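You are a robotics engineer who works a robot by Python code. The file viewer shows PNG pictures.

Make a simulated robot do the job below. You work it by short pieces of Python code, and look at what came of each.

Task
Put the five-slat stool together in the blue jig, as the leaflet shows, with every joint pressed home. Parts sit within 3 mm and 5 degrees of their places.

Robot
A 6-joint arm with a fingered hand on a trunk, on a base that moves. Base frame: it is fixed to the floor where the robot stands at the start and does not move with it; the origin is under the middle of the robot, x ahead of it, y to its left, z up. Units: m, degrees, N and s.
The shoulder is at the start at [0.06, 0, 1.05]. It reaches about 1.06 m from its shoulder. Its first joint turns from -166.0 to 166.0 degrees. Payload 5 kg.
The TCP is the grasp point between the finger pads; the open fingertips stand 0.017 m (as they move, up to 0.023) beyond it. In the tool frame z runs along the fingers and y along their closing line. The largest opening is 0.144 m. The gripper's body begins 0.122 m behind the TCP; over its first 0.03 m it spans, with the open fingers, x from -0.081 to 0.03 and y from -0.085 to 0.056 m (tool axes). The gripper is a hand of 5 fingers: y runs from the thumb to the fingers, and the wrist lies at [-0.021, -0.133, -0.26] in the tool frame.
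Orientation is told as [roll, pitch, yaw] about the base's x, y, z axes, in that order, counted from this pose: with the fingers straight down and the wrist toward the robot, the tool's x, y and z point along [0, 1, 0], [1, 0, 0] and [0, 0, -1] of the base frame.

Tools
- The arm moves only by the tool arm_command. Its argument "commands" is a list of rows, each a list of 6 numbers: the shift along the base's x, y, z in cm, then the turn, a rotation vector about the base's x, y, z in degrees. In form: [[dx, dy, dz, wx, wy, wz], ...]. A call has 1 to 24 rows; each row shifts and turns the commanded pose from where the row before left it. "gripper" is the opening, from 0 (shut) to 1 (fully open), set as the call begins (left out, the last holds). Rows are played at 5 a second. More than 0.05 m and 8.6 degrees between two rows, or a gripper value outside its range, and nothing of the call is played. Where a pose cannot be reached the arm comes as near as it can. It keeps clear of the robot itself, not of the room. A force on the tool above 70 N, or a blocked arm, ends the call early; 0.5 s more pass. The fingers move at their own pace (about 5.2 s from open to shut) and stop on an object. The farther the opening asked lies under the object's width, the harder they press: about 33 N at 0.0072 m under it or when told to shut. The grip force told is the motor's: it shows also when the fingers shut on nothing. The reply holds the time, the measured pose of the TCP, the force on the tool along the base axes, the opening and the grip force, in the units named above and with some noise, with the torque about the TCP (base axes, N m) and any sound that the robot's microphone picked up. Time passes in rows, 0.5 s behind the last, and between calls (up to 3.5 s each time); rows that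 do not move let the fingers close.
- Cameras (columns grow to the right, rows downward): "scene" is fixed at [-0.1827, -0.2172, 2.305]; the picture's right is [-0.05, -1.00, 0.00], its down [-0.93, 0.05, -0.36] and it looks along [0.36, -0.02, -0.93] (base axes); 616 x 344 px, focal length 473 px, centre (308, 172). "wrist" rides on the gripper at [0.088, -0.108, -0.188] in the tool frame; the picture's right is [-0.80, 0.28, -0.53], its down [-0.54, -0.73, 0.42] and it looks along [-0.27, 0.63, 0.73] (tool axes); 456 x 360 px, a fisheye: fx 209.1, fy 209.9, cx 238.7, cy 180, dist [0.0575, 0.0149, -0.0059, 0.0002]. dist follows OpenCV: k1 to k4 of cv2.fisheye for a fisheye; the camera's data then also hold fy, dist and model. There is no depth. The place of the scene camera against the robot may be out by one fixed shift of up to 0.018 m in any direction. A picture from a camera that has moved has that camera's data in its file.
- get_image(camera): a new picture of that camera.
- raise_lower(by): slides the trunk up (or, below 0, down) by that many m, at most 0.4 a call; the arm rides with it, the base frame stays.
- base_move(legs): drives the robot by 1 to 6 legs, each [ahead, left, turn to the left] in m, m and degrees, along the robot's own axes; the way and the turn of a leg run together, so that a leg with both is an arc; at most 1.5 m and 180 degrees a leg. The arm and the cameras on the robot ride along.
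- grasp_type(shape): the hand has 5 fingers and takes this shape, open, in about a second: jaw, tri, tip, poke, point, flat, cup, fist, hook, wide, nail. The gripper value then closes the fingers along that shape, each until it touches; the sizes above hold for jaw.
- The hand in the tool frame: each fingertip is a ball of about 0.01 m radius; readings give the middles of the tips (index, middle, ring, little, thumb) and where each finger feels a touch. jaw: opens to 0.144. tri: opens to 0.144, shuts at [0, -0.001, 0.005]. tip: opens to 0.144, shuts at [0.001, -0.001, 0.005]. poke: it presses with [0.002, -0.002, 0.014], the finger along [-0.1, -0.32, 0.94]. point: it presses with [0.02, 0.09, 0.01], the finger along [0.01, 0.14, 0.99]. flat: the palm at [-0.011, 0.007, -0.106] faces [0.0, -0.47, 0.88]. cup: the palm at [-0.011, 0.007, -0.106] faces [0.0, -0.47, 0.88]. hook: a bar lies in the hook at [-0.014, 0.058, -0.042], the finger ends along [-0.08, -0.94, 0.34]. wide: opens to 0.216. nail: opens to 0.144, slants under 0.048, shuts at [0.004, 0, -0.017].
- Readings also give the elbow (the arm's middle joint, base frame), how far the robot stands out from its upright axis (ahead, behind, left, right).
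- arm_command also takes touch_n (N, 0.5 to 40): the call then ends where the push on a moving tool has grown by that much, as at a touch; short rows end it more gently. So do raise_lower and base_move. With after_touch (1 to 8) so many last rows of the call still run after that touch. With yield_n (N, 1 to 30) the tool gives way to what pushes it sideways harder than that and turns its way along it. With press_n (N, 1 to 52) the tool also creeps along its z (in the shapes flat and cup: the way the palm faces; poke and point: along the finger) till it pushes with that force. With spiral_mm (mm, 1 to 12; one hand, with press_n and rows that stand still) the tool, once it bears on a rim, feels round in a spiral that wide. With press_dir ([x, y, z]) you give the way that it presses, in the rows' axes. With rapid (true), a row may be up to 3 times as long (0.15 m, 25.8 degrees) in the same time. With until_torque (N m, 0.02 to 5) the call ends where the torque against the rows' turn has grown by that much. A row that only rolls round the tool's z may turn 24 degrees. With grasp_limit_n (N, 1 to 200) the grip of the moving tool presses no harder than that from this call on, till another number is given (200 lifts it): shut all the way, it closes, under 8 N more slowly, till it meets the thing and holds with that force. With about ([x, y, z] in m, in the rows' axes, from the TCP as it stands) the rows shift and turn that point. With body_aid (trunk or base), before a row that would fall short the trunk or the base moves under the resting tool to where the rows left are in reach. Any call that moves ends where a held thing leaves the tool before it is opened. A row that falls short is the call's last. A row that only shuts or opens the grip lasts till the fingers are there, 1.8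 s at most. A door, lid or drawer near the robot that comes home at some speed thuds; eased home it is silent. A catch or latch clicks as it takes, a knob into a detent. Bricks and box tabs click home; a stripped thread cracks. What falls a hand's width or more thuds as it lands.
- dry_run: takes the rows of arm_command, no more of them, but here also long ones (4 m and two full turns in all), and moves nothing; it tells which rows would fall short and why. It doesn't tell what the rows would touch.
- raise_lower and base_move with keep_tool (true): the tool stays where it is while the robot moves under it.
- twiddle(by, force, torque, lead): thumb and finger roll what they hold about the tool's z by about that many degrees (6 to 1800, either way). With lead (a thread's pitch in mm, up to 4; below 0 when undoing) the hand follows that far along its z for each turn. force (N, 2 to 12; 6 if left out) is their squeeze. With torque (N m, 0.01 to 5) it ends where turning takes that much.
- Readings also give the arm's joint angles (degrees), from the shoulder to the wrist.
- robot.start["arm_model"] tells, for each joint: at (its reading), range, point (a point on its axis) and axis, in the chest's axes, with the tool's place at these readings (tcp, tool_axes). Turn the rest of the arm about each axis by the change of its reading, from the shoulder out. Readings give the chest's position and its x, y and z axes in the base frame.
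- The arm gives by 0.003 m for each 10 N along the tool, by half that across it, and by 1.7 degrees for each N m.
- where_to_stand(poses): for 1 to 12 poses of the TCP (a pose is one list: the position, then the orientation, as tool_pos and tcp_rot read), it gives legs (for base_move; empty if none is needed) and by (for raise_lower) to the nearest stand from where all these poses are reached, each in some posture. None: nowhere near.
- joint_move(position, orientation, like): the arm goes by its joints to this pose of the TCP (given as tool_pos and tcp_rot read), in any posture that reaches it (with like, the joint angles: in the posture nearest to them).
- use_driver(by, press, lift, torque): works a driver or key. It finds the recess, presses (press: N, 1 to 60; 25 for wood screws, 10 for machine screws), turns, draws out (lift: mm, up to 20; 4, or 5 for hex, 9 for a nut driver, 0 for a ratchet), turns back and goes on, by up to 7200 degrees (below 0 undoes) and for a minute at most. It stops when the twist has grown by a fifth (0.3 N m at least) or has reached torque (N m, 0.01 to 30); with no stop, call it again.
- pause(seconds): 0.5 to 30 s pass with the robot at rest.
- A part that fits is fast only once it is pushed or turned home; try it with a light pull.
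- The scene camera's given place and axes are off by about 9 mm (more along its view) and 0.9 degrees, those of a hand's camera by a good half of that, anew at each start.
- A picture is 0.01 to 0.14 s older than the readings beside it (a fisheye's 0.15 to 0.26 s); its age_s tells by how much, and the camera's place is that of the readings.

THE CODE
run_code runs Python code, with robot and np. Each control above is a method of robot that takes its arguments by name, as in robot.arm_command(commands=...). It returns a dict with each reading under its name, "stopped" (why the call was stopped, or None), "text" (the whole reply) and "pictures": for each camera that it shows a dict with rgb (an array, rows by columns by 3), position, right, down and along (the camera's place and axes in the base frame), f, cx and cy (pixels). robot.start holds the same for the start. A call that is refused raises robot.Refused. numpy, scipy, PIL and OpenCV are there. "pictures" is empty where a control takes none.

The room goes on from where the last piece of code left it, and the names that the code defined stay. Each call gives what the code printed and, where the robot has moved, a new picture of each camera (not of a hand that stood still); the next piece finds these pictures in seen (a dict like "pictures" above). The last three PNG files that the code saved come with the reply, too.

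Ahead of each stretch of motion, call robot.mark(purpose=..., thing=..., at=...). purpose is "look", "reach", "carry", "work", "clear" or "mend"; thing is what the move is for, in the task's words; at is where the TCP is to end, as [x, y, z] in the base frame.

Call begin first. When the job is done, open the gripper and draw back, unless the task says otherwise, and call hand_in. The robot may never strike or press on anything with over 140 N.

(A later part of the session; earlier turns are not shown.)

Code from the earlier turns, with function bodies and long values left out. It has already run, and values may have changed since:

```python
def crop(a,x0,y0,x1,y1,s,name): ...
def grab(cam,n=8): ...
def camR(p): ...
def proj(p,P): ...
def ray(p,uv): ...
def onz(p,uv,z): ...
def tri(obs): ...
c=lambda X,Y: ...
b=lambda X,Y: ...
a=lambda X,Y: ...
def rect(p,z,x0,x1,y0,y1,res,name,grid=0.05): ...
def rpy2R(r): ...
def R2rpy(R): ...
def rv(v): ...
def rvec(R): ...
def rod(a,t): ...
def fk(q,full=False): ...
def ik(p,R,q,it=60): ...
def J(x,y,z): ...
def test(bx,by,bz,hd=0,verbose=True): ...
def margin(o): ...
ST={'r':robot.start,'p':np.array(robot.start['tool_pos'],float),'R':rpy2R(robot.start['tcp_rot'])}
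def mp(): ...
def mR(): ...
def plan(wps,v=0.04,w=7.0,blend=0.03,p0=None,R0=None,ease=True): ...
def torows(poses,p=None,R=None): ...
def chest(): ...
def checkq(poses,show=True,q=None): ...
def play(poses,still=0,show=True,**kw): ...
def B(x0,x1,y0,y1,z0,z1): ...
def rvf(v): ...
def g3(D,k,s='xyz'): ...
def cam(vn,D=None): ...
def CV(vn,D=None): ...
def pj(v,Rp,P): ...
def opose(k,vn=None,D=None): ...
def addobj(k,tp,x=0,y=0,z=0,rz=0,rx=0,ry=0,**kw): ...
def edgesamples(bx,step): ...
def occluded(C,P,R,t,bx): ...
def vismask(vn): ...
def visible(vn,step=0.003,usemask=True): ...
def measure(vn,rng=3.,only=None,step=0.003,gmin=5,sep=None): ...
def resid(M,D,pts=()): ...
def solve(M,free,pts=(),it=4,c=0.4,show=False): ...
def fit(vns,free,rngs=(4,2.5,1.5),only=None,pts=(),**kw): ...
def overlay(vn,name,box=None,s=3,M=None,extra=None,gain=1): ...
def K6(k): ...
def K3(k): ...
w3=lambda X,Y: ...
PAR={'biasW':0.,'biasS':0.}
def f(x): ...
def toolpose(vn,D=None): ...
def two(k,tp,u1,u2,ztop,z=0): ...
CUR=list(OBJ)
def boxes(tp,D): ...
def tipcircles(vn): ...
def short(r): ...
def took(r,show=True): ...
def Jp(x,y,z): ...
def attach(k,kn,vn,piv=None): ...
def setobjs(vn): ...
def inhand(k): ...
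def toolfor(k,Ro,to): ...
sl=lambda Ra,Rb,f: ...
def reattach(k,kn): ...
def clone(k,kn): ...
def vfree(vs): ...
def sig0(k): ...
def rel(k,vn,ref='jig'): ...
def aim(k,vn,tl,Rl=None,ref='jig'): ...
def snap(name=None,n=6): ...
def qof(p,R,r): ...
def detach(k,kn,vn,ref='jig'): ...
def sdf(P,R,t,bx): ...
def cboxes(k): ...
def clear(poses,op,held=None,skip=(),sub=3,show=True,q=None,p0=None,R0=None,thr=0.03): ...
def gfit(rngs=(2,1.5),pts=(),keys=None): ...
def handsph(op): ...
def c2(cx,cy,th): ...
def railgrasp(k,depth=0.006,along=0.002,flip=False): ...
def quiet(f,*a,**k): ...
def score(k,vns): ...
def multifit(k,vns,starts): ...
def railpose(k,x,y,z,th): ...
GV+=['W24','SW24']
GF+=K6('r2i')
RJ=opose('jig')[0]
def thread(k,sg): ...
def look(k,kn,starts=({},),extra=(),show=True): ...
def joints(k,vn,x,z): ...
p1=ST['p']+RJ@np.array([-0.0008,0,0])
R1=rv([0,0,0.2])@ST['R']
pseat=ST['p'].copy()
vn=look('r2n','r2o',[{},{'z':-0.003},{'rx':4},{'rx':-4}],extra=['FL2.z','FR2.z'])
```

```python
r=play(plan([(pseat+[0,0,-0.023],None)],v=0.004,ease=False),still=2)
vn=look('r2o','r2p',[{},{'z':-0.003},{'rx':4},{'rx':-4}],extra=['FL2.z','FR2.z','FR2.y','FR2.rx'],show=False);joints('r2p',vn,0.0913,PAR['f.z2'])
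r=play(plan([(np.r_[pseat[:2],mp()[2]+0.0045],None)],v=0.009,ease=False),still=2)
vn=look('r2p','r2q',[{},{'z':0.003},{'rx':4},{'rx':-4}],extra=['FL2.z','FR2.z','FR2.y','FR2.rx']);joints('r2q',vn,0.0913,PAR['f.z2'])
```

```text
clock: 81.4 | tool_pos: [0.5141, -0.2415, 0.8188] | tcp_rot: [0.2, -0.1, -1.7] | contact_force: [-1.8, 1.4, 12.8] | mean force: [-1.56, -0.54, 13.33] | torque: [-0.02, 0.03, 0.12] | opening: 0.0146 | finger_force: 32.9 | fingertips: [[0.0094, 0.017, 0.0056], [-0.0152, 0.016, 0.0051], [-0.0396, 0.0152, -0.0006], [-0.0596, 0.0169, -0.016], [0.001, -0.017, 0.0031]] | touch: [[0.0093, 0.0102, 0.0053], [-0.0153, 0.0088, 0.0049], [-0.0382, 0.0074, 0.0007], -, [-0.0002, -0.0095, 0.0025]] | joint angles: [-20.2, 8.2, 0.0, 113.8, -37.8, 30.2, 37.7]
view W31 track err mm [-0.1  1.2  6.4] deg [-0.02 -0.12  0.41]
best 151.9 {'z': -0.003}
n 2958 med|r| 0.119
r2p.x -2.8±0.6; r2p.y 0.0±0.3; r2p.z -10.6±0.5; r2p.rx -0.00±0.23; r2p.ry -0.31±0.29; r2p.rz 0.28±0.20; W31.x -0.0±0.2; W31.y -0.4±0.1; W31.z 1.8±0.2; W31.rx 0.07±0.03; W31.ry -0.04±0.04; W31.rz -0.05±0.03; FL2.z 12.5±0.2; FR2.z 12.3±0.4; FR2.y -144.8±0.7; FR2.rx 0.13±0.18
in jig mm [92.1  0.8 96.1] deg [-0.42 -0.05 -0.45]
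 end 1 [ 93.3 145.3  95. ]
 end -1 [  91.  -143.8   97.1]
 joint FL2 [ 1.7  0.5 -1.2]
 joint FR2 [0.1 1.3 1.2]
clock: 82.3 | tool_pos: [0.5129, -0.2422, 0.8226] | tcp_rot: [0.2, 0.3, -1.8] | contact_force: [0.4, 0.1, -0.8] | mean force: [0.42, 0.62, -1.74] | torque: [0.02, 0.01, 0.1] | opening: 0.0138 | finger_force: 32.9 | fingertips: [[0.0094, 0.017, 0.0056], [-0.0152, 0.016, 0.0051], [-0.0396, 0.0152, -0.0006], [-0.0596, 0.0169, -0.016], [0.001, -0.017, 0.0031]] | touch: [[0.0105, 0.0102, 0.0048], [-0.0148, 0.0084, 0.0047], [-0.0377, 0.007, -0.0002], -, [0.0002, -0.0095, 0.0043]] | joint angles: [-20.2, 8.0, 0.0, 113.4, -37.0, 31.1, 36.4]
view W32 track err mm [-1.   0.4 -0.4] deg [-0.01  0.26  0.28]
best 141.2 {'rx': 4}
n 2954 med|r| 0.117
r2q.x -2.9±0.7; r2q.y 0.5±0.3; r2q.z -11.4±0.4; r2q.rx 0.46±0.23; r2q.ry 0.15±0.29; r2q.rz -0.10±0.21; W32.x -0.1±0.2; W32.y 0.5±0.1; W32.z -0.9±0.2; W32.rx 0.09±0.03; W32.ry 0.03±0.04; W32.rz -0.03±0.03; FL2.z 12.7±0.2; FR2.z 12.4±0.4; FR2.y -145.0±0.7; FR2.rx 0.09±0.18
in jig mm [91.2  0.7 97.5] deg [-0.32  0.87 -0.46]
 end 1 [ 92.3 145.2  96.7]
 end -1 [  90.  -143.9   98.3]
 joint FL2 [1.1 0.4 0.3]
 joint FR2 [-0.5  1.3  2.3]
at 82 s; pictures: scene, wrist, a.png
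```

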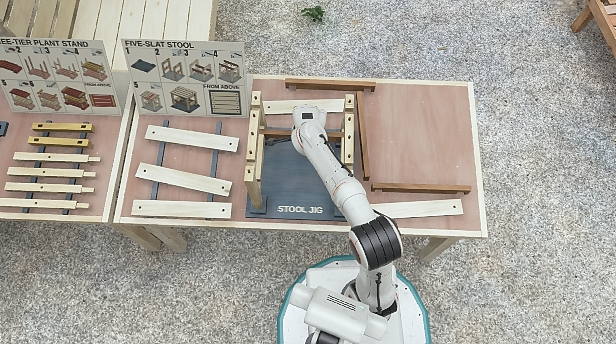

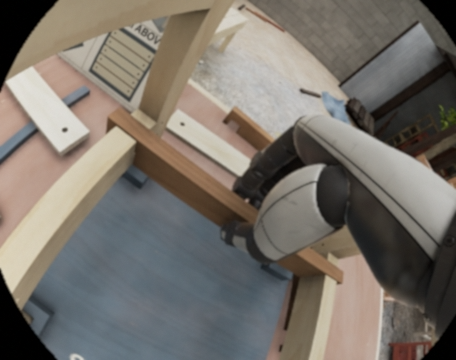

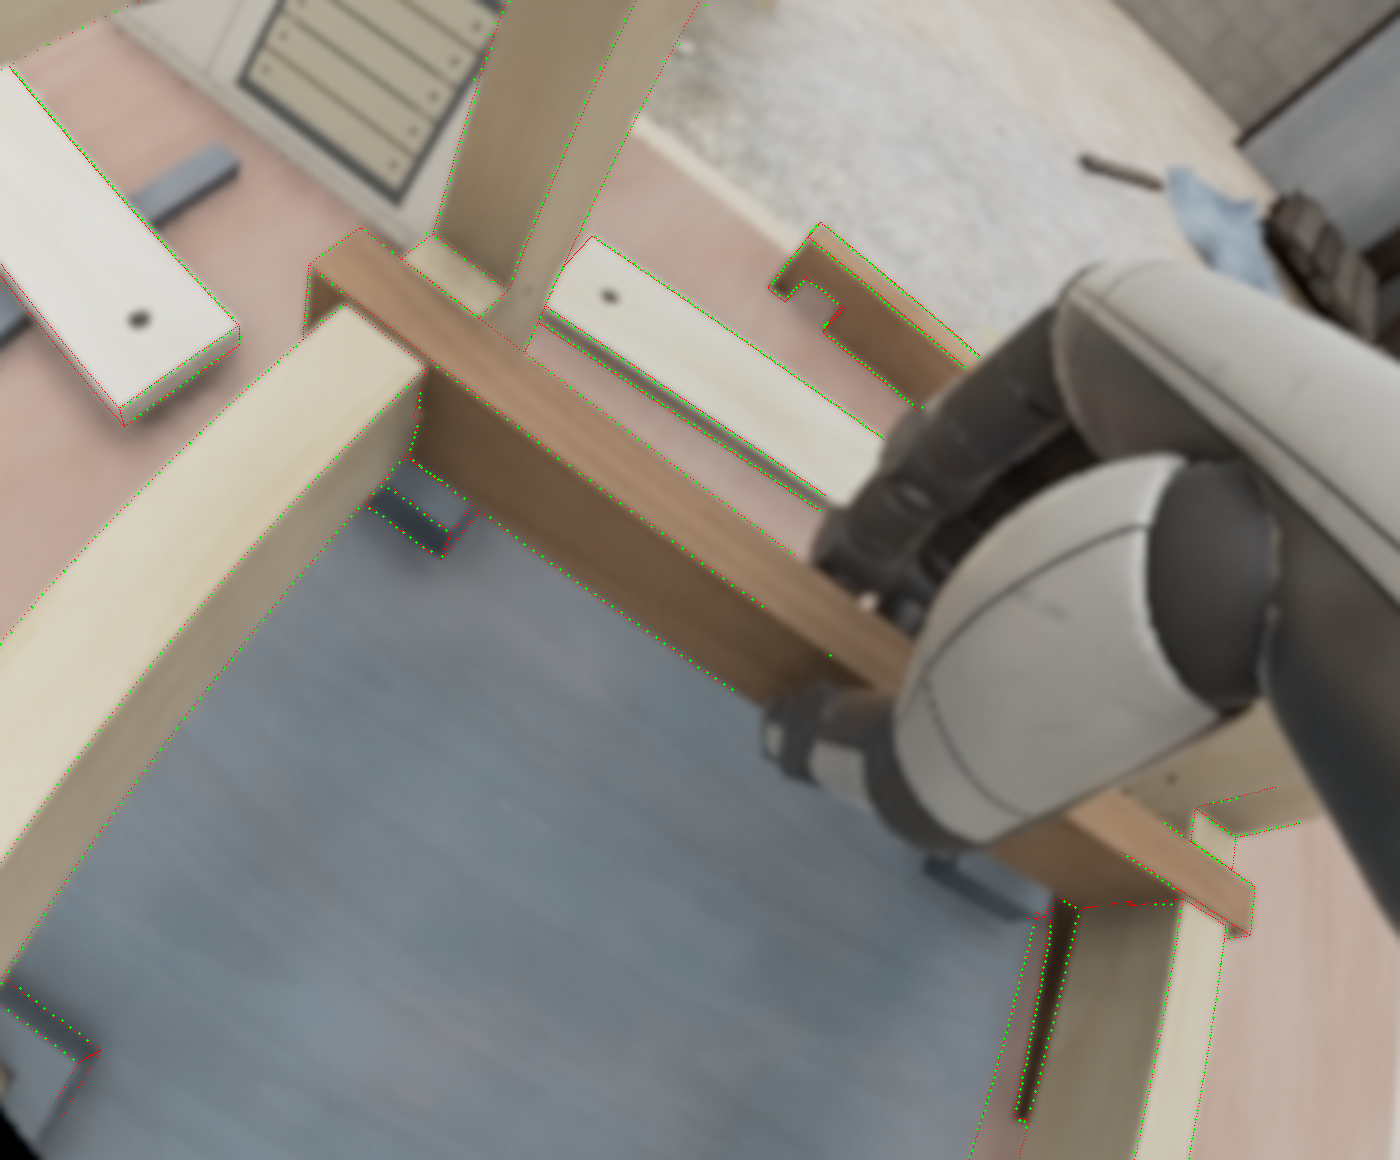

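```python
detach('r2q','RLF','W32')
for c_,v_ in zip(['x','y','z','rx','ry','rz'],[0.0915,0.0005,0.0962,0,0,-0.3]):PAR['RLF.'+c_]=v_
Rp=ST['R'].copy();p0=ST['p'].copy()
top=Jp(0.0915,0.004,0.0962+PAR['r.h'])
r=play([(p0+[0,0,-0.002],Rp)],still=1,gripper=0.18)
ph=top+RJ@np.array([-0.001,0,0.020])
r=play(plan([(ph,Rp)],v=0.02))
r=play([],still=1,gripper=0.0)
vn=snap();M=fit([vn,'S'+vn],K6('RLF')+K6(vn),(3,1.5));joints('RLF',vn,0.0913,PAR['f.z2'])
r=play(plan([(ph+[0,0,-0.03],Rp)],v=0.005,ease=False),still=1,touch_n=40)
vn=snap();M=fit([vn,'S'+vn],K6('RLF')+K6(vn)+['FL2.z','FR2.z'],(3,1.5));joints('RLF',vn,0.0913,PAR['f.z2'])
overlay(vn,'a.png',(30,50,380,340),4,M,gain=1.3,extra=tipcircles(vn))
```

```text
clock: 83.2 | tool_pos: [0.5134, -0.2439, 0.8216] | tcp_rot: [0.2, 0.3, -1.9] | contact_force: [0.8, 0.7, 0.6] | torque: [0.0, 0.02, 0.02] | opening: 0.0218 | finger_force: 0.0 | fingertips: [[0.0091, 0.0208, 0.0062], [-0.0148, 0.0201, 0.0045], [-0.0391, 0.0196, 0.0008], [-0.0604, 0.0193, -0.0164], [0.001, -0.0209, 0.0042]] | joint angles: [-20.2, 8.0, 0.0, 113.6, -37.3, 31.0, 36.9]
clock: 84.5 | tool_pos: [0.5124, -0.2413, 0.862] | tcp_rot: [0.1, 0.3, -1.9] | contact_force: [0.4, 0.5, 0.0] | torque: [-0.01, -0.03, 0.0] | opening: 0.0263 | finger_force: 0.0 | fingertips: [[0.0088, 0.0227, 0.0061], [-0.0161, 0.023, 0.0048], [-0.0388, 0.0229, 0.0013], [-0.061, 0.0274, -0.0166], [0.0005, -0.0246, 0.0038]] | joint angles: [-20.5, 5.3, 0.0, 110.8, -34.6, 36.9, 30.6]
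clock: 86.0 | tool_pos: [0.5129, -0.2416, 0.8623] | tcp_rot: [0.2, 0.3, -1.9] | contact_force: [-0.6, 0.1, -0.3] | mean force: [-0.02, 0.05, -0.04] | torque: [0.02, -0.03, -0.04] | opening: 0.0 | finger_force: 9.8 | fingertips: [[0.0088, 0.0072, 0.0057], [-0.0158, 0.004, 0.0049], [-0.0398, 0.0069, -0.0004], [-0.06, 0.0109, -0.0172], [0.0, -0.006, 0.0037]] | joint angles: [-20.4, 5.3, 0.0, 110.7, -34.5, 36.9, 30.4]
view W33 track err mm [-0.5 -0.2 -0.4] deg [-0.02  0.24  0.12]
n 2945 med|r| 0.122
RLF.x 90.9±0.3; RLF.y 0.2±0.5; RLF.z 97.2±0.7; RLF.rx -0.02±0.46; RLF.ry -0.02±0.25; RLF.rz -0.19±0.25; W33.x -0.4±0.1; W33.y 0.6±0.0; W33.z -0.1±0.1; W33.rx 0.10±0.03; W33.ry 0.06±0.03; W33.rz -0.01±0.03
 joint FL2 [-0.1 -0.2  0.7]
 joint FR2 [-0.4  0.7  1.3]
clock: 87.9 | tool_pos: [0.5198, -0.2406, 0.8587] | tcp_rot: [1.2, -1.5, -1.9] | contact_force: [0.6, -1.0, 4.6] | torque: [0.01, 0.07, -0.05] | opening: 0.0 | finger_force: 17.0 | fingertips: [[0.0097, 0.0061, 0.0056], [-0.0153, 0.0052, 0.0056], [-0.0398, 0.0069, -0.0004], [-0.0593, 0.009, -0.0171], [-0.0017, -0.0064, 0.0026]] | joint angles: [-20.0, 5.4, 0.0, 111.6, -35.0, 33.5, 33.0] | stopped in row 7: the force on the tool changed by as much as was asked; the commanded pose now lies on the row's line, as far along as the tool got
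view W34 track err mm [-0.8 -0.   0.3] deg [-0.04  0.06  0.01]
n 2900 med|r| 0.12
RLF.x 91.7±0.3; RLF.y 0.2±0.6; RLF.z 96.9±0.7; RLF.rx 0.22±0.46; RLF.ry -0.30±0.24; RLF.rz -0.09±0.25; W34.x -0.7±0.1; W34.y 0.5±0.1; W34.z -0.1±0.2; W34.rx 0.19±0.03; W34.ry -0.03±0.04; W34.rz -0.06±0.03; FL2.z 12.6±0.3; FR2.z 11.9±0.3
 joint FL2 [ 0.3 -0.3  1.2]
 joint FR2 [0.5 0.5 0.9]
at 88 s; pictures: scene, wrist, a.png
```

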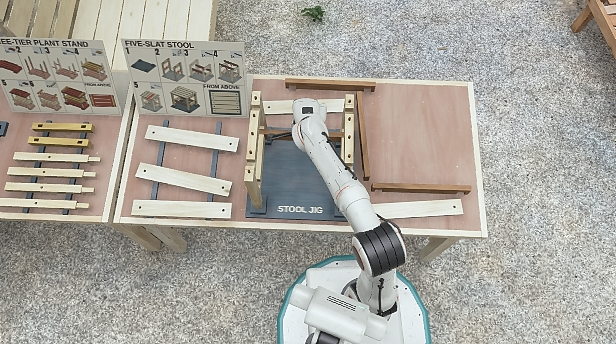

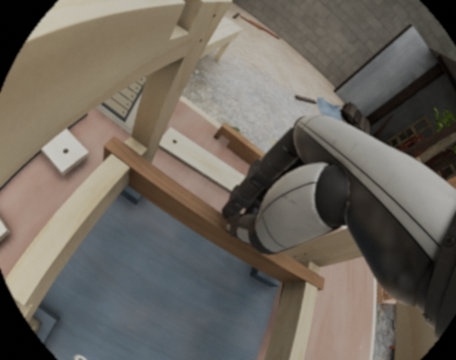

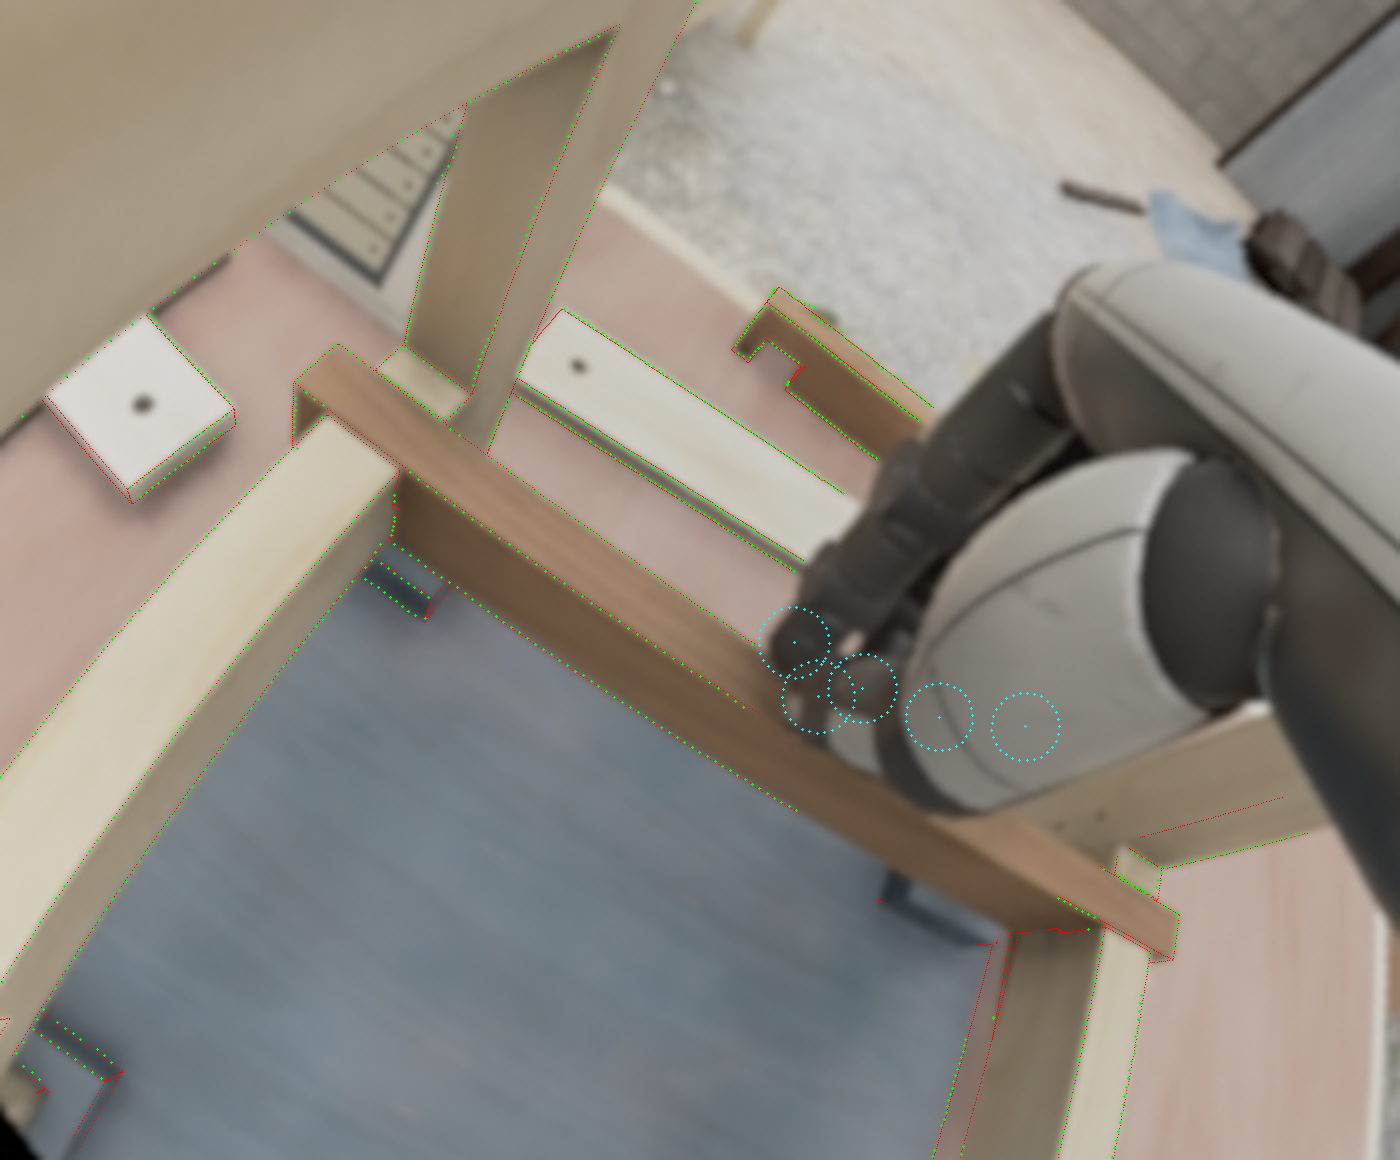

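```python
pg=Jp(0.0915-0.001,0.004,0.0965+PAR['r.h']-0.006)
r=play([(pg+[0,0,0.026],Rp)],gripper=0.19,still=3)
if r['opening']<0.024: r=play([],still=1,gripper=0.19)
r=play(plan([(pg,Rp)],v=0.013,ease=False),touch_n=6)
r=play([],still=1,gripper=0)
va=snap()
r=play([(pg+[0,0,0.002],Rp),(pg+[0,0,0.004],Rp)],still=2)
vn=snap();clone('RLF','RLFp');setobjs(vn)
M=fit([va,'S'+va],K6('RLF')+K6(va),(3,1.5));joints('RLF',va,0.0913,PAR['f.z2'])
M=fit([vn,'S'+vn],K6('RLFp')+K6(vn)+['FL2.z','FR2.z'],(4,2.5,1.5));joints('RLFp',vn,0.0913,PAR['f.z2'])
overlay(vn,'a.png',(30,50,380,340),4,M,gain=1.3)
```

```text
clock: 89.2 | tool_pos: [0.511, -0.2409, 0.8622] | tcp_rot: [0.2, 0.2, -1.8] | contact_force: [0.0, 0.4, 0.1] | mean force: [-0.06, 0.13, 0.19] | torque: [-0.02, 0.03, 0.01] | opening: 0.0259 | finger_force: 0.0 | fingertips: [[0.0087, 0.024, 0.0063], [-0.0152, 0.0233, 0.0065], [-0.0393, 0.0241, -0.0007], [-0.0616, 0.0273, -0.0167], [0.0005, -0.0266, 0.0049]] | joint angles: [-20.4, 5.1, 0.0, 111.0, -34.7, 36.6, 30.7]
clock: 90.7 | tool_pos: [0.5102, -0.2418, 0.835] | tcp_rot: [0.2, 0.3, -1.8] | contact_force: [0.2, -0.2, 0.3] | torque: [0.02, 0.04, 0.0] | opening: 0.0256 | finger_force: 0.0 | fingertips: [[0.0087, 0.024, 0.0063], [-0.0152, 0.0233, 0.0065], [-0.0393, 0.0241, -0.0007], [-0.0616, 0.0273, -0.0167], [-0.0002, -0.0251, 0.0053]] | joint angles: [-20.4, 6.8, 0.0, 113.0, -36.4, 32.9, 34.8]
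clock: 91.9 | tool_pos: [0.5104, -0.2421, 0.8346] | tcp_rot: [0.2, 0.1, -1.5] | contact_force: [1.9, 0.9, 0.7] | mean force: [1.48, 0.02, 0.32] | torque: [0.02, -0.08, 0.16] | opening: 0.0117 | finger_force: 32.7 | fingertips: [[0.0083, 0.0189, 0.0061], [-0.0158, 0.0177, 0.0053], [-0.0387, 0.016, 0.0011], [-0.0602, 0.0152, -0.0173], [0.0004, -0.0153, 0.0036]] | touch: [[0.0087, 0.012, 0.0053], [-0.0161, 0.012, 0.0046], [-0.0389, 0.0087, 0.0015], -, [-0.001, -0.008, 0.0042]] | joint angles: [-20.3, 6.7, 0.0, 113.1, -36.4, 32.5, 34.8]
view W35 track err mm [-1.6 -0.4 -2.5] deg [-0.04  0.02  0.53]
clock: 92.9 | tool_pos: [0.5127, -0.2422, 0.8393] | tcp_rot: [0.2, 0.1, -1.5] | contact_force: [1.3, -1.0, -1.5] | mean force: [2.12, -0.37, -2.39] | torque: [0.05, -0.04, 0.14] | opening: 0.0108 | finger_force: 32.5 | fingertips: [[0.0083, 0.0189, 0.0061], [-0.0158, 0.0177, 0.0053], [-0.0389, 0.0176, 0.0012], [-0.0607, 0.0136, -0.0173], [0.0004, -0.0153, 0.0036]] | touch: [[0.0074, 0.0117, 0.0064], [-0.016, 0.0111, 0.0055], [-0.0389, 0.0089, 0.0006], -, [-0.0016, -0.0072, 0.0036]] | joint angles: [-20.3, 6.5, 0.0, 112.9, -35.8, 33.0, 34.0]
view W36 track err mm [-0.8 -0.  -2.1] deg [0.   0.06 0.55]
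n 2934 med|r| 0.122
RLF.x 91.0±0.3; RLF.y 0.5±0.5; RLF.z 96.4±0.5; RLF.rx -0.12±0.33; RLF.ry 0.03±0.23; RLF.rz -0.28±0.22; W35.x 0.3±0.2; W35.y 0.1±0.0; W35.z 0.1±0.1; W35.rx 0.07±0.03; W35.ry -0.02±0.03; W35.rz -0.16±0.03
 joint FL2 [ 0.3  0.2 -0.2]
 joint FR2 [-0.5  1.   1.2]
n 2874 med|r| 0.119
RLFp.x 90.6±0.3; RLFp.y 1.1±0.5; RLFp.z 99.5±0.5; RLFp.rx -0.42±0.32; RLFp.ry 1.10±0.23; RLFp.rz -0.46±0.22; W36.x -0.6±0.2; W36.y 0.5±0.1; W36.z -0.8±0.2; W36.rx 0.12±0.03; W36.ry 0.00±0.04; W36.rz -0.07±0.03; FL2.z 12.6±0.3; FR2.z 11.8±0.3
 joint FL2 [0.7 0.9 2.1]
 joint FR2 [-1.   1.7  5.2]
at 93 s; pictures: scene, wrist, a.png
```

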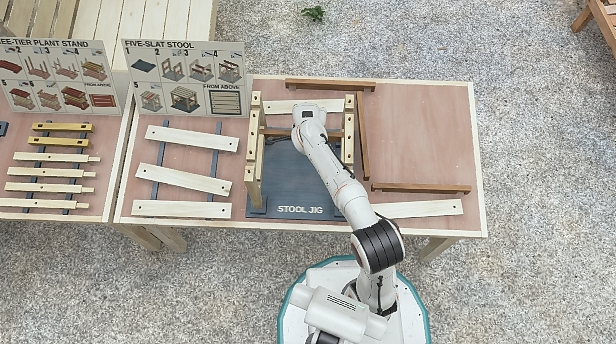

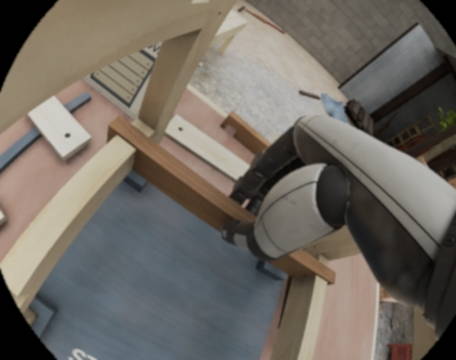

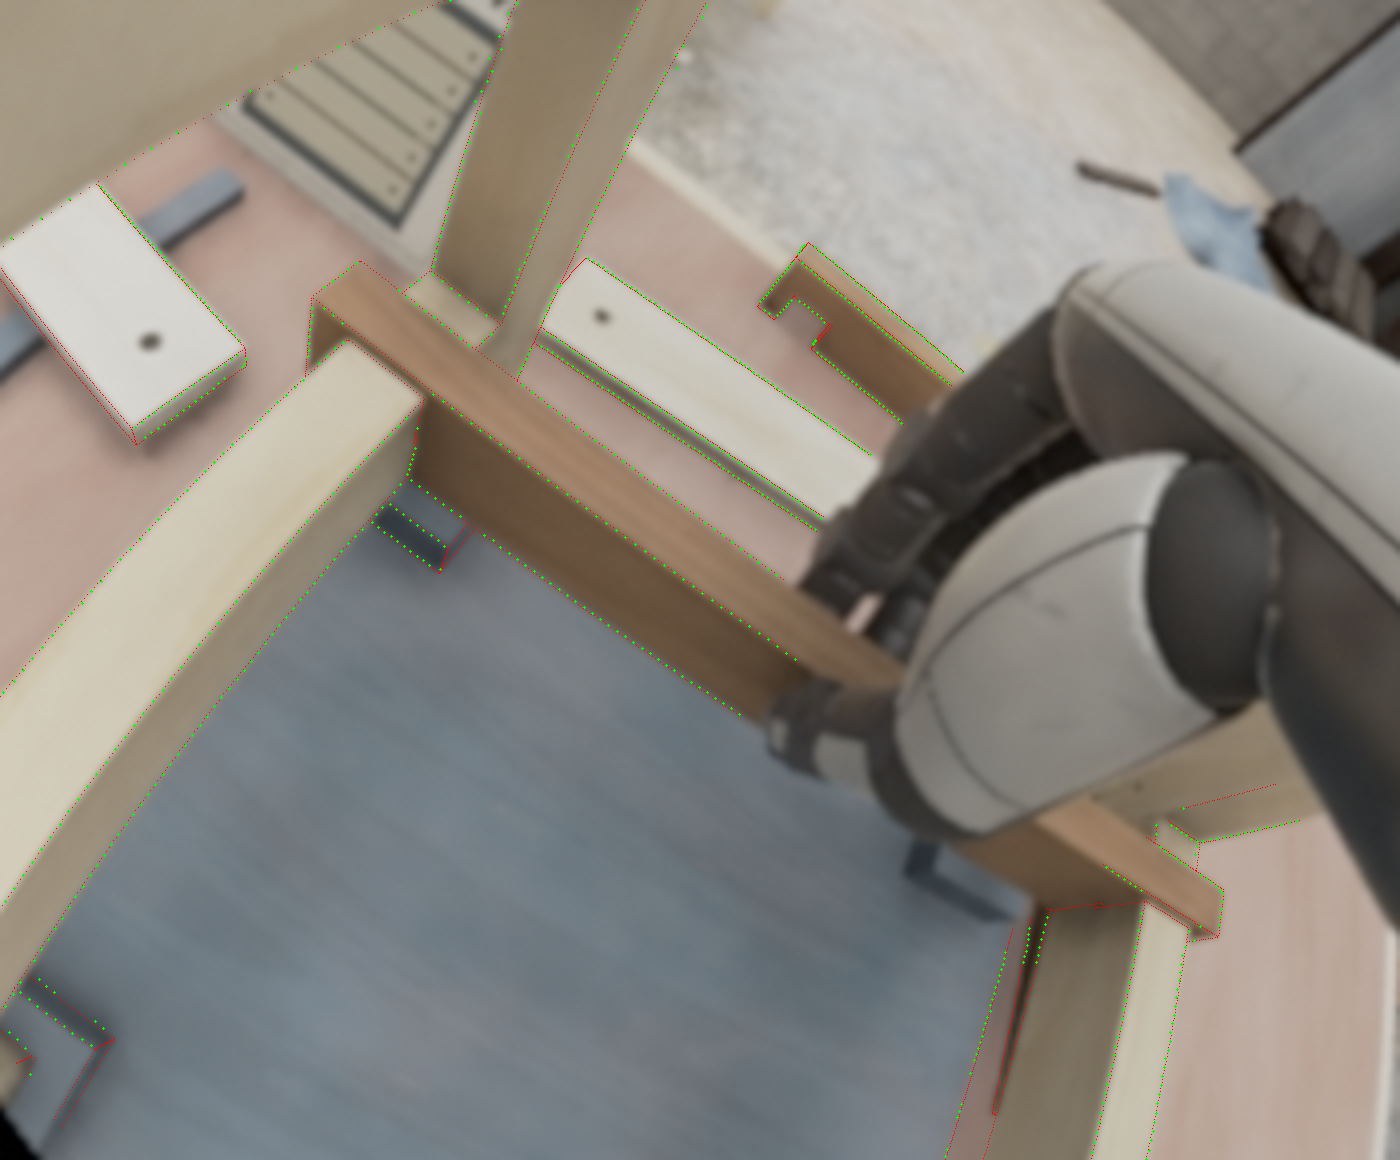

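```python
r=play(plan([(pg+[0,0,-0.007],Rp)],v=0.004,ease=False),still=1)
r=play([(pg+[0,0,0.0],Rp)],still=3,gripper=0.19)
CUR[CUR.index('RLFp')]='RLF';clone('RLF','RLF2')
vn=snap();M=fit([vn,'S'+vn],K6('RLF2')+K6(vn),(3,1.5));joints('RLF2',vn,0.0913,PAR['f.z2'])
g,Rg=railgrasp('r1',depth=0.008);Rg=rv([0,0,4])@Rg;g=g+np.array([-0.001,-0.001,0])
PP=plan([(Jp(0.085,0,0.26),Rp),(Jp(0.05,-0.03,0.39),Rp),(Jp(0.0,-0.27,0.39),Rg),(g+[0.02,0.03,0.16],Rg),(g+[0,0,0.032],Rg)],v=0.048,blend=0.06)
w_,q=clear(PP,0.027)
clear([(g,Rg)],0.027,p0=PP[-1][0],R0=Rg,q=q)
print(robot.dry_run(commands=torows(PP))['text'])
```

```text
clock: 93.9 | tool_pos: [0.5113, -0.2419, 0.8346] | tcp_rot: [0.4, -0.3, -1.5] | contact_force: [-0.8, -1.2, 12.2] | torque: [0.05, -0.11, 0.11] | opening: 0.0108 | finger_force: 32.7 | fingertips: [[0.0086, 0.018, 0.006], [-0.0158, 0.0177, 0.0053], [-0.0384, 0.016, -0.0006], [-0.0607, 0.0136, -0.0173], [-0.0008, -0.0161, 0.0041]] | touch: [[0.0079, 0.0112, 0.0062], [-0.016, 0.0104, 0.0051], [-0.0379, 0.0094, -0.0001], -, [-0.0002, -0.0084, 0.0038]] | joint angles: [-20.3, 6.8, 0.0, 113.4, -36.6, 31.7, 35.6]
clock: 95.2 | tool_pos: [0.5105, -0.2404, 0.8348] | tcp_rot: [0.0, 0.2, -1.8] | contact_force: [-0.1, -0.3, -0.3] | mean force: [0.76, -0.16, 0.49] | torque: [-0.01, 0.02, 0.02] | opening: 0.0287 | finger_force: 0.0 | fingertips: [[0.0081, 0.0252, 0.0054], [-0.0159, 0.0241, 0.0052], [-0.0385, 0.0246, 0.0006], [-0.0611, 0.0283, -0.0173], [0.0004, -0.0251, 0.0036]] | joint angles: [-20.5, 6.8, 0.0, 113.0, -36.6, 32.8, 35.1]
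view W37 track err mm [-1.8  1.1 -1.5] deg [-0.17  0.13  0.23]
n 2943 med|r| 0.119
RLF2.x 91.2±0.3; RLF2.y 0.9±0.5; RLF2.z 96.3±0.5; RLF2.rx -0.25±0.34; RLF2.ry -0.12±0.23; RLF2.rz -0.41±0.22; W37.x -0.5±0.1; W37.y 0.1±0.0; W37.z -0.7±0.1; W37.rx 0.22±0.03; W37.ry -0.01±0.03; W37.rz -0.01±0.03
 joint FL2 [ 0.7  0.6 -0.7]
 joint FR2 [-0.8  1.5  1.5]
0 [0.09  0.003 0.157] [-20.   5. 112. -35.  36.  32.] dq2  tips-RLF2 3
1 [0.088 0.002 0.2  ] [-20.   3. 109. -33.  42.  26.] dq6  tips-RLF2 17
2 [ 0.084 -0.001  0.247] [-20.   0. 104. -32.  49.  20.] dq7  palm-FR2 54
3 [ 0.076 -0.008  0.292] [-20.  -2. 101. -32.  56.  15.] dq6  tips-FR2 55
4 [ 0.064 -0.018  0.337] [-19.  -5.  97. -32.  63.  10.] dq6  tips-FR2 53
5 [ 0.053 -0.034  0.374] [-18.  -7.  94. -32.  68.   5.] dq5  tips-FR2 63
6 [ 0.042 -0.069  0.389] [-14. -10.  95. -30.  70.  -1.] dq5  tips-FR2 65
7 [ 0.033 -0.114  0.39 ] [ -7. -13.  98. -25.  69.  -9.] dq7  tips-FR2 54
8 [ 0.023 -0.16   0.39 ] [ -0. -16. 100. -20.  69. -17.] dq8  tips-FR2 53
9 [ 0.013 -0.207  0.39 ] [  8. -18. 102. -14.  69. -27.] dq9  tips-FR2 56
10 [ 0.004 -0.251  0.386] [ 16. -19. 103.  -9.  70. -36.] dq9  tips-FR2 79
11 [-0.004 -0.284  0.362] [ 22. -19. 107.  -4.  68. -43.] dq7  tips-FR2 101
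12 [-0.011 -0.309  0.325] [ 26. -20. 112.   1.  64. -49.] dq5  tips-FR2 118
13 [-0.018 -0.334  0.284] [ 31. -19. 118.   7.  59. -55.] dq6  fingers-FR2 135
14 [-0.025 -0.358  0.244] [ 35. -17. 122.  13.  55. -62.] dq6  fingers-FR2 153
15 [-0.032 -0.38   0.203] [ 38. -15. 126.  19.  50. -70.] dq7  tips-r1 143
16 [-0.039 -0.395  0.16 ] [ 41. -12. 129.  26.  45. -77.] dq7  tips-r1 100
17 [-0.045 -0.407  0.115] [ 43.  -8. 133.  35.  41. -86.] dq8  tips-r1 55
18 [-0.049 -0.414  0.084] [ 45.  -5. 134.  41.  38. -93.] dq7  tips-r1 27
19 [-0.051 -0.418  0.069] [ 45.  -3. 135.  45.  36. -97.] dq3  tips-r1 12
0 [-0.051 -0.418  0.037] [  45.    1.  136.   54.   33. -106.] dq8  tips-r1 3 tips-sE 18 tips-table 22
every row is in reach
fingertips at the last pose, as now bent (base frame): [[0.357, -0.641, 0.763], [0.356, -0.665, 0.764], [0.356, -0.688, 0.768], [0.36, -0.71, 0.786], [0.307, -0.648, 0.765]]
at 95 s; pictures: scene, wrist
```

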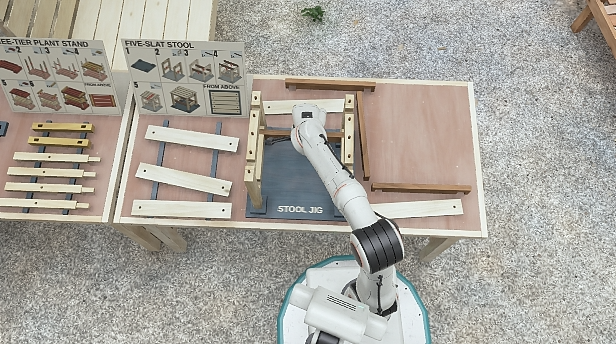

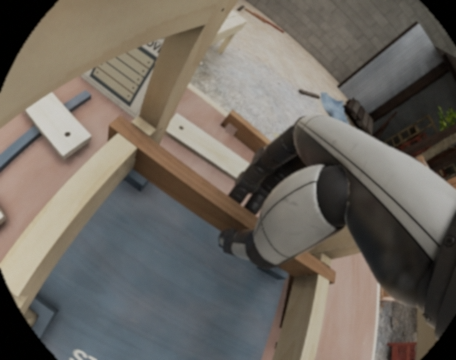

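```python
robot.mark(purpose='reach',thing='second lower rail',at=g.tolist())
play(PP,gripper=0.25)
vn=snap();M=fit([vn,'S'+vn],K6(vn)+K3('r1'),(4,2,1.5))
err=toolpose(vn)[1]-ST['p'];print(err)
overlay(vn,'a.png',(30,50,380,340),4,M,extra=tipcircles(vn))
overlay('S'+vn,'b.png',(230,70,380,230),7)
```

```text
clock: 100.4 | tool_pos: [0.3316, -0.6473, 0.7679] | tcp_rot: [0.1, 0.3, -0.7] | contact_force: [-0.1, -0.2, 0.6] | torque: [0.01, 0.03, 0.01] | opening: 0.0348 | finger_force: 0.0 | fingertips: [[0.0077, 0.0284, 0.0051], [-0.0161, 0.0276, 0.005], [-0.0391, 0.0278, 0.0014], [-0.0614, 0.0318, -0.0174], [-0.0011, -0.0288, 0.0036]] | joint angles: [44.8, -2.9, 0.0, 134.8, 44.1, 36.3, -96.1]
view W38 track err mm [-1.9  1.6 -2.3] deg [0.07 0.3  0.05]
n 3410 med|r| 0.127
W38.x 0.7±0.1; W38.y 0.2±0.2; W38.z 1.0±0.2; W38.rx -0.03±0.06; W38.ry -0.06±0.04; W38.rz -0.05±0.03; r1.x 334.2±0.1; r1.y -650.4±0.3; r1.rz -4.79±0.05
[-0.0012  0.0018 -0.0014]
at 100 s; pictures: scene, wrist, a.png, b.png
```

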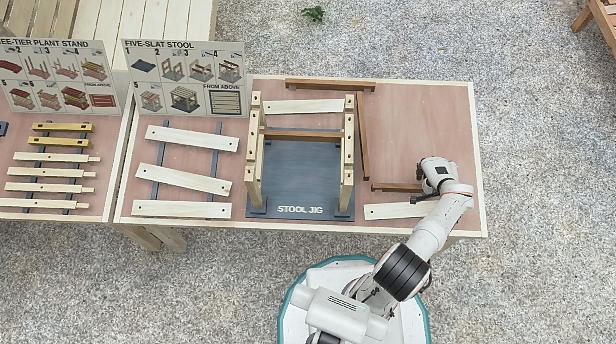

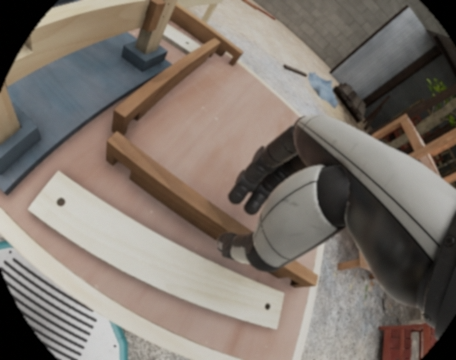

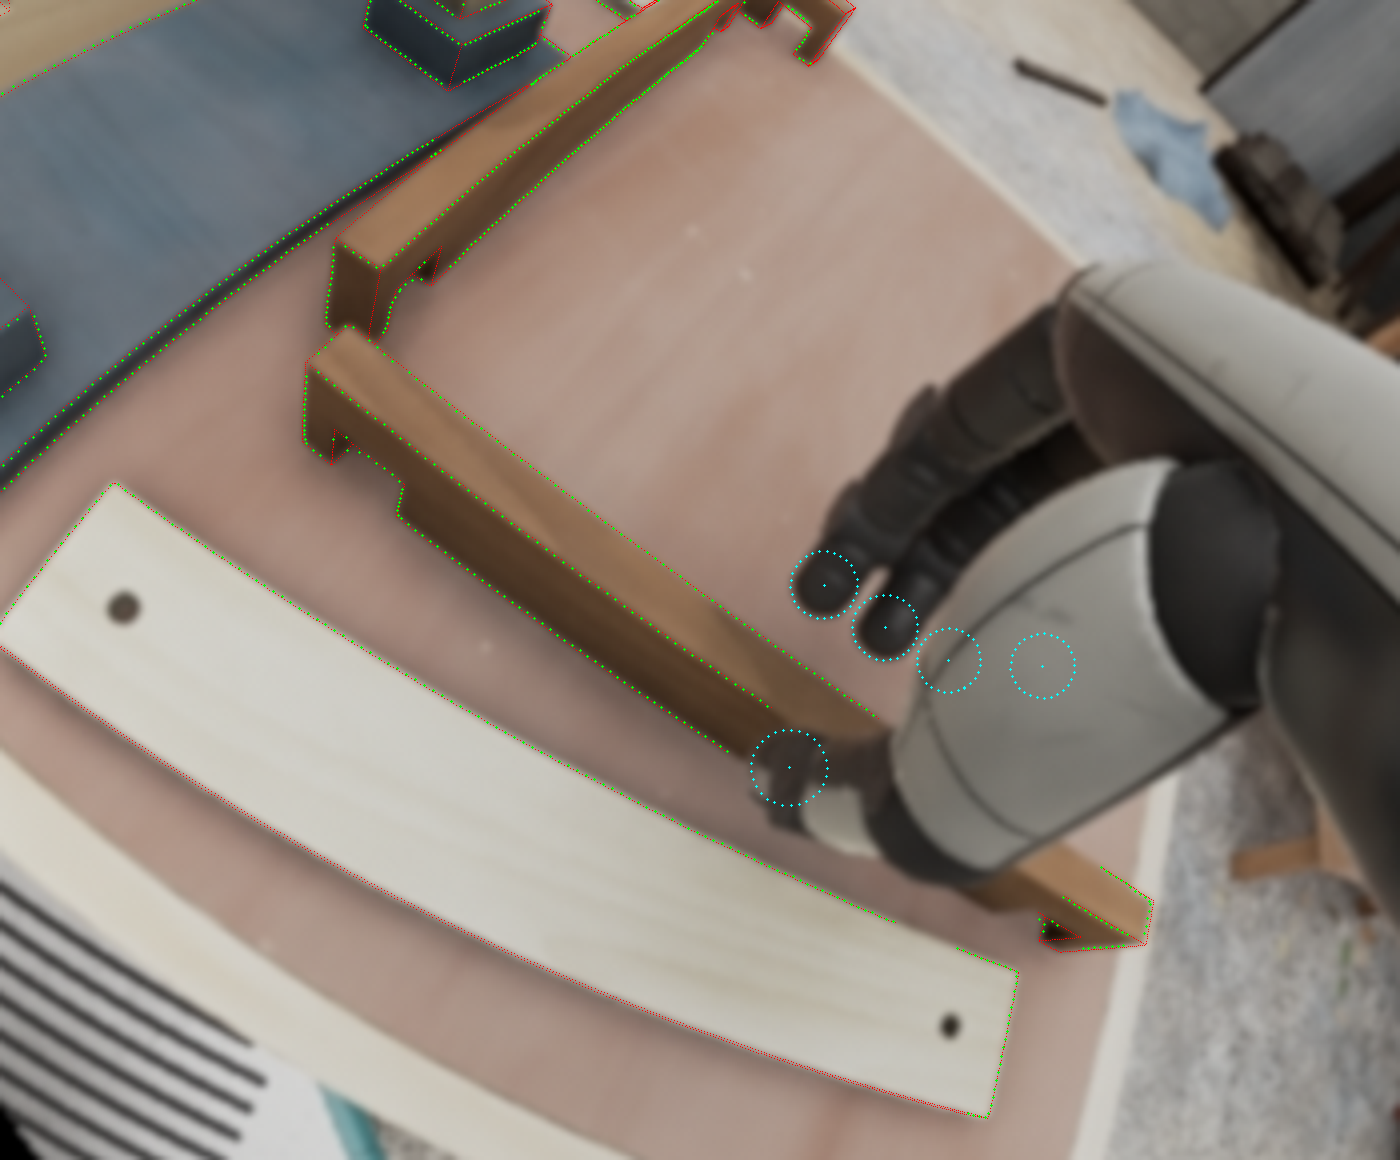

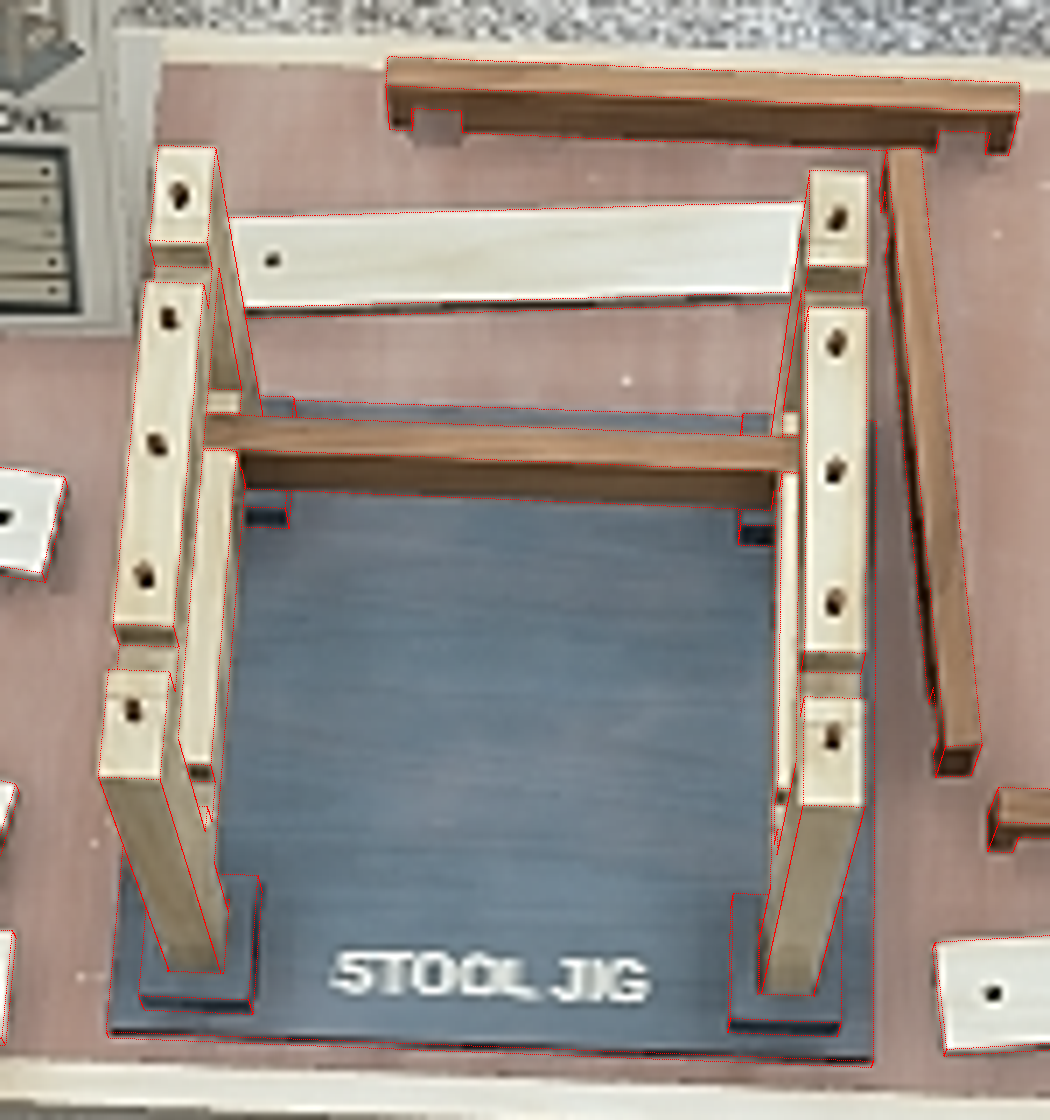

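```python
GV+=['W38','SW38','W37','SW37'];GF+=K6('RLF2')+K6('FL2')+K6('FR2')
g2=g+[0.001,0,0.001]
r=play(plan([(g2,Rg)],v=0.012,ease=False),touch_n=5)
assert not r['stopped']
r=play([],still=1,gripper=0.0)
vn=snap()
attach('r1','r1h',vn,piv=[0,0,0.035]);setobjs(vn)
multifit('r1h',[vn,'S'+vn],[{'rz':a} for a in(-2,0,2)])
M=fit([vn,'S'+vn],K6('r1h')+K6(vn),(2,1.5));print(rel('r1h',vn))
p0,R0_=ST['p'],ST['R']
A=[(p0+[0,0,0.07],R0_),railpose('r1h',-0.01,-0.36,0.33,-22),railpose('r1h',0.0,-0.27,0.375,-35),railpose('r1h',0.01,-0.03,0.375,-58),railpose('r1h',0.012,0.0,0.32,-60)]
PP=plan(A,v=0.042,w=7,blend=0.05);w_,q=clear(PP[1:],0.018,'r1h',show=False,p0=PP[0][0]);print(w_,q)
d=robot.dry_run(commands=torows(PP))['text'];print(d)
if d.startswith('every row') and w_>0.008:
    robot.mark(purpose='carry',thing='second lower rail',at=railpose('r1h',-0.0914,0,0.098,0)[0].tolist())
    play(PP)
    vn=look('r1h','r1i',[{},{'ry':2},{'ry':-2},{'rz':2},{'rz':-2}])
    PP=plan(thread('r1i',-1),v=0.022,w=4.5,blend=0.012);w_,q=clear(PP,0.018,'r1i')
    clear([railpose('r1i',-0.0914,0,0.098,0)],0.018,None,p0=PP[-1][0],R0=PP[-1][1],q=q)
    print(robot.dry_run(commands=torows(PP+[railpose('r1i',-0.0914,0,0.08,0)]))['text'])
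```

```text
clock: 102.1 | tool_pos: [0.3337, -0.6489, 0.7371] | tcp_rot: [0.1, 0.3, -0.7] | contact_force: [0.1, 0.9, -0.1] | torque: [-0.02, 0.01, -0.02] | opening: 0.0348 | finger_force: 0.1 | fingertips: [[0.0077, 0.0284, 0.0051], [-0.0161, 0.0276, 0.005], [-0.0391, 0.0278, 0.0014], [-0.0614, 0.0318, -0.0174], [-0.0011, -0.0288, 0.0036]] | joint angles: [44.7, 1.0, 0.0, 136.1, 52.4, 33.0, -103.7]
clock: 103.7 | tool_pos: [0.3336, -0.6494, 0.7367] | tcp_rot: [0.2, 0.3, -0.7] | contact_force: [0.2, -0.6, -0.5] | mean force: [-0.03, 0.05, 0.14] | torque: [0.07, -0.03, 0.01] | opening: 0.0136 | finger_force: 32.2 | fingertips: [[0.0102, 0.0177, 0.0057], [-0.0154, 0.0164, 0.0049], [-0.0394, 0.0132, 0.0003], [-0.0608, 0.0152, -0.0169], [0.0014, -0.0166, 0.0035]] | touch: [[0.0105, 0.011, 0.0067], [-0.0143, 0.0082, 0.0048], [-0.0374, 0.0056, 0.0005], -, [0.0011, -0.0081, 0.0036]] | joint angles: [44.8, 1.1, 0.0, 136.0, 52.6, 33.1, -104.1]
view W39 track err mm [-1.4 -0.5 -2.4] deg [0.16 0.32 0.08]
best 246.5 {'rz': 2}
n 3229 med|r| 0.119
r1h.x -1.5±0.5; r1h.y 0.4±0.3; r1h.z 1.3±0.4; r1h.rx 1.72±0.20; r1h.ry -0.29±0.23; r1h.rz 2.17±0.15; W39.x 0.2±0.1; W39.y 2.1±0.1; W39.z 0.2±0.2; W39.rx 0.05±0.06; W39.ry -0.03±0.04; W39.rz -0.02±0.03
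(array([-0.0518, -0.418 , -0.0001]), array([-0.3477,  1.6783, -1.8008]))
0.017116597193310577 [-36.477    6.0713   0.      82.9084 -76.4572 114.9089  55.801 ]
every row is in reach
fingertips at the last pose, as now bent (base frame): [[0.452, -0.247, 1.05], [0.429, -0.259, 1.051], [0.407, -0.268, 1.055], [0.389, -0.281, 1.073], [0.426, -0.222, 1.052]]
clock: 108.9 | tool_pos: [0.4339, -0.2373, 1.0563] | tcp_rot: [0.3, -1.3, -58.7] | contact_force: [-0.4, -0.3, 0.2] | torque: [0.03, -0.01, 0.01] | opening: 0.0117 | finger_force: 32.8 | fingertips: [[0.0094, 0.0178, 0.0058], [-0.0155, 0.015, 0.0052], [-0.0389, 0.0112, 0.0004], [-0.0608, 0.0152, -0.0169], [0.0012, -0.0169, 0.0044]] | touch: [[0.0102, 0.0115, 0.0065], [-0.0151, 0.0076, 0.005], [-0.0376, 0.0064, -0.0006], -, [-0.0003, -0.0086, 0.0044]] | joint angles: [-36.4, 6.1, 0.0, 82.9, -76.2, 114.7, 55.5]
view W40 track err mm [-0.9  0.8 -1.4] deg [0.06 0.15 0.28]
best 190.3 {'ry': -2}
n 2900 med|r| 0.117
r1i.x -1.8±0.5; r1i.y 0.4±0.3; r1i.z 1.6±0.4; r1i.rx -0.26±0.21; r1i.ry -1.23±0.24; r1i.rz 1.73±0.16; W40.x 0.6±0.1; W40.y -0.7±0.1; W40.z -0.2±0.2; W40.rx -0.05±0.04; W40.ry -0.01±0.03; W40.rz -0.05±0.03
in jig mm [ 10.9  -0.7 318. ] deg [ -1.32   0.41 -61.52]
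 end 1 [137.9  68.2 314.7]
 end -1 [-116.2  -69.6  321.2]
0 [0.014 0.001 0.347] [-36.   6.  85. -75. 113.  57.] dq1  held-FR2 43
1 [0.015 0.001 0.327] [-36.   5.  88. -73. 109.  61.] dq3  held-FR2 42
2 [0.016 0.001 0.306] [-36.   5.  91. -71. 105.  64.] dq4  held-FR2 40
3 [0.017 0.001 0.285] [-36.   5.  94. -70. 101.  68.] dq3  held-FR2 39
4 [0.018 0.001 0.263] [-36.   5.  97. -68.  97.  71.] dq3  held-FR2 38
5 [0.02  0.001 0.243] [-36.   5. 100. -67.  93.  74.] dq4  held-FR2 35
6 [ 0.029 -0.004  0.234] [-34.   4. 102. -65.  87.  73.] dq5  held-FR2 23
7 [ 0.037 -0.01   0.227] [-32.   3. 104. -64.  82.  71.] dq5  held-FR2 21 fingers-FR2 27 held-FL2 30
8 [ 0.041 -0.018  0.227] [-31.   1. 106. -62.  77.  68.] dq4  fingers-FR2 18 held-FR2 21 held-FL2 27
9 [ 0.035 -0.028  0.227] [-29.  -2. 110. -60.  72.  65.] dq4  fingers-FR2 8 held-FR2 26 held-FL2 27
10 [ 0.021 -0.034  0.227] [-29.  -5. 114. -58.  68.  63.] dq3  fingers-FR2 3 held-FR2 26 held-FL2 26
11 [ 0.007 -0.035  0.227] [-29.  -9. 117. -57.  65.  60.] dq3  fingers-FR2 3 held-FL2 25 held-FR2 26
12 [-0.005 -0.032  0.227] [-29. -11. 119. -55.  62.  57.] dq2  fingers-FR2 5 held-FR2 27
13 [-0.017 -0.028  0.226] [-30. -14. 121. -53.  60.  54.] dq3  fingers-FR2 9 held-FR2 27
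14 [-0.028 -0.022  0.224] [-30. -16. 124. -51.  57.  51.] dq3  fingers-FR2 16 held-FR2 27
15 [-0.039 -0.016  0.222] [-30. -18. 125. -48.  54.  47.] dq3  fingers-FR2 23 held-FR2 27
16 [-0.051 -0.01   0.219] [-31. -19. 127. -46.  52.  44.] dq3  held-FR2 26
17 [-0.065 -0.005  0.212] [-31. -21. 130. -43.  49.  40.] dq3  held-FR2 23
18 [-0.08   0.     0.205] [-32. -23. 132. -40.  46.  37.] dq3  held-FR2 20 held-FL2 26
19 [-0.088  0.002  0.196] [-32. -24. 134. -39.  44.  36.] dq1  held-FR2 17 held-FL2 17
20 [-0.091  0.002  0.19 ] [-32. -24. 135. -39.  43.  37.] dq1  held-FL2 11 held-FR2 12
0 [-0.092  0.002  0.135] [-33. -21. 141. -44.  34.  48.] dq11  palm-FR2 48
every row is in reach
fingertips at the last pose, as now bent (base frame): [[0.347, -0.217, 0.811], [0.345, -0.242, 0.811], [0.343, -0.265, 0.815], [0.347, -0.288, 0.832], [0.312, -0.227, 0.812]]
at 109 s; pictures: scene, wrist, a.png
```

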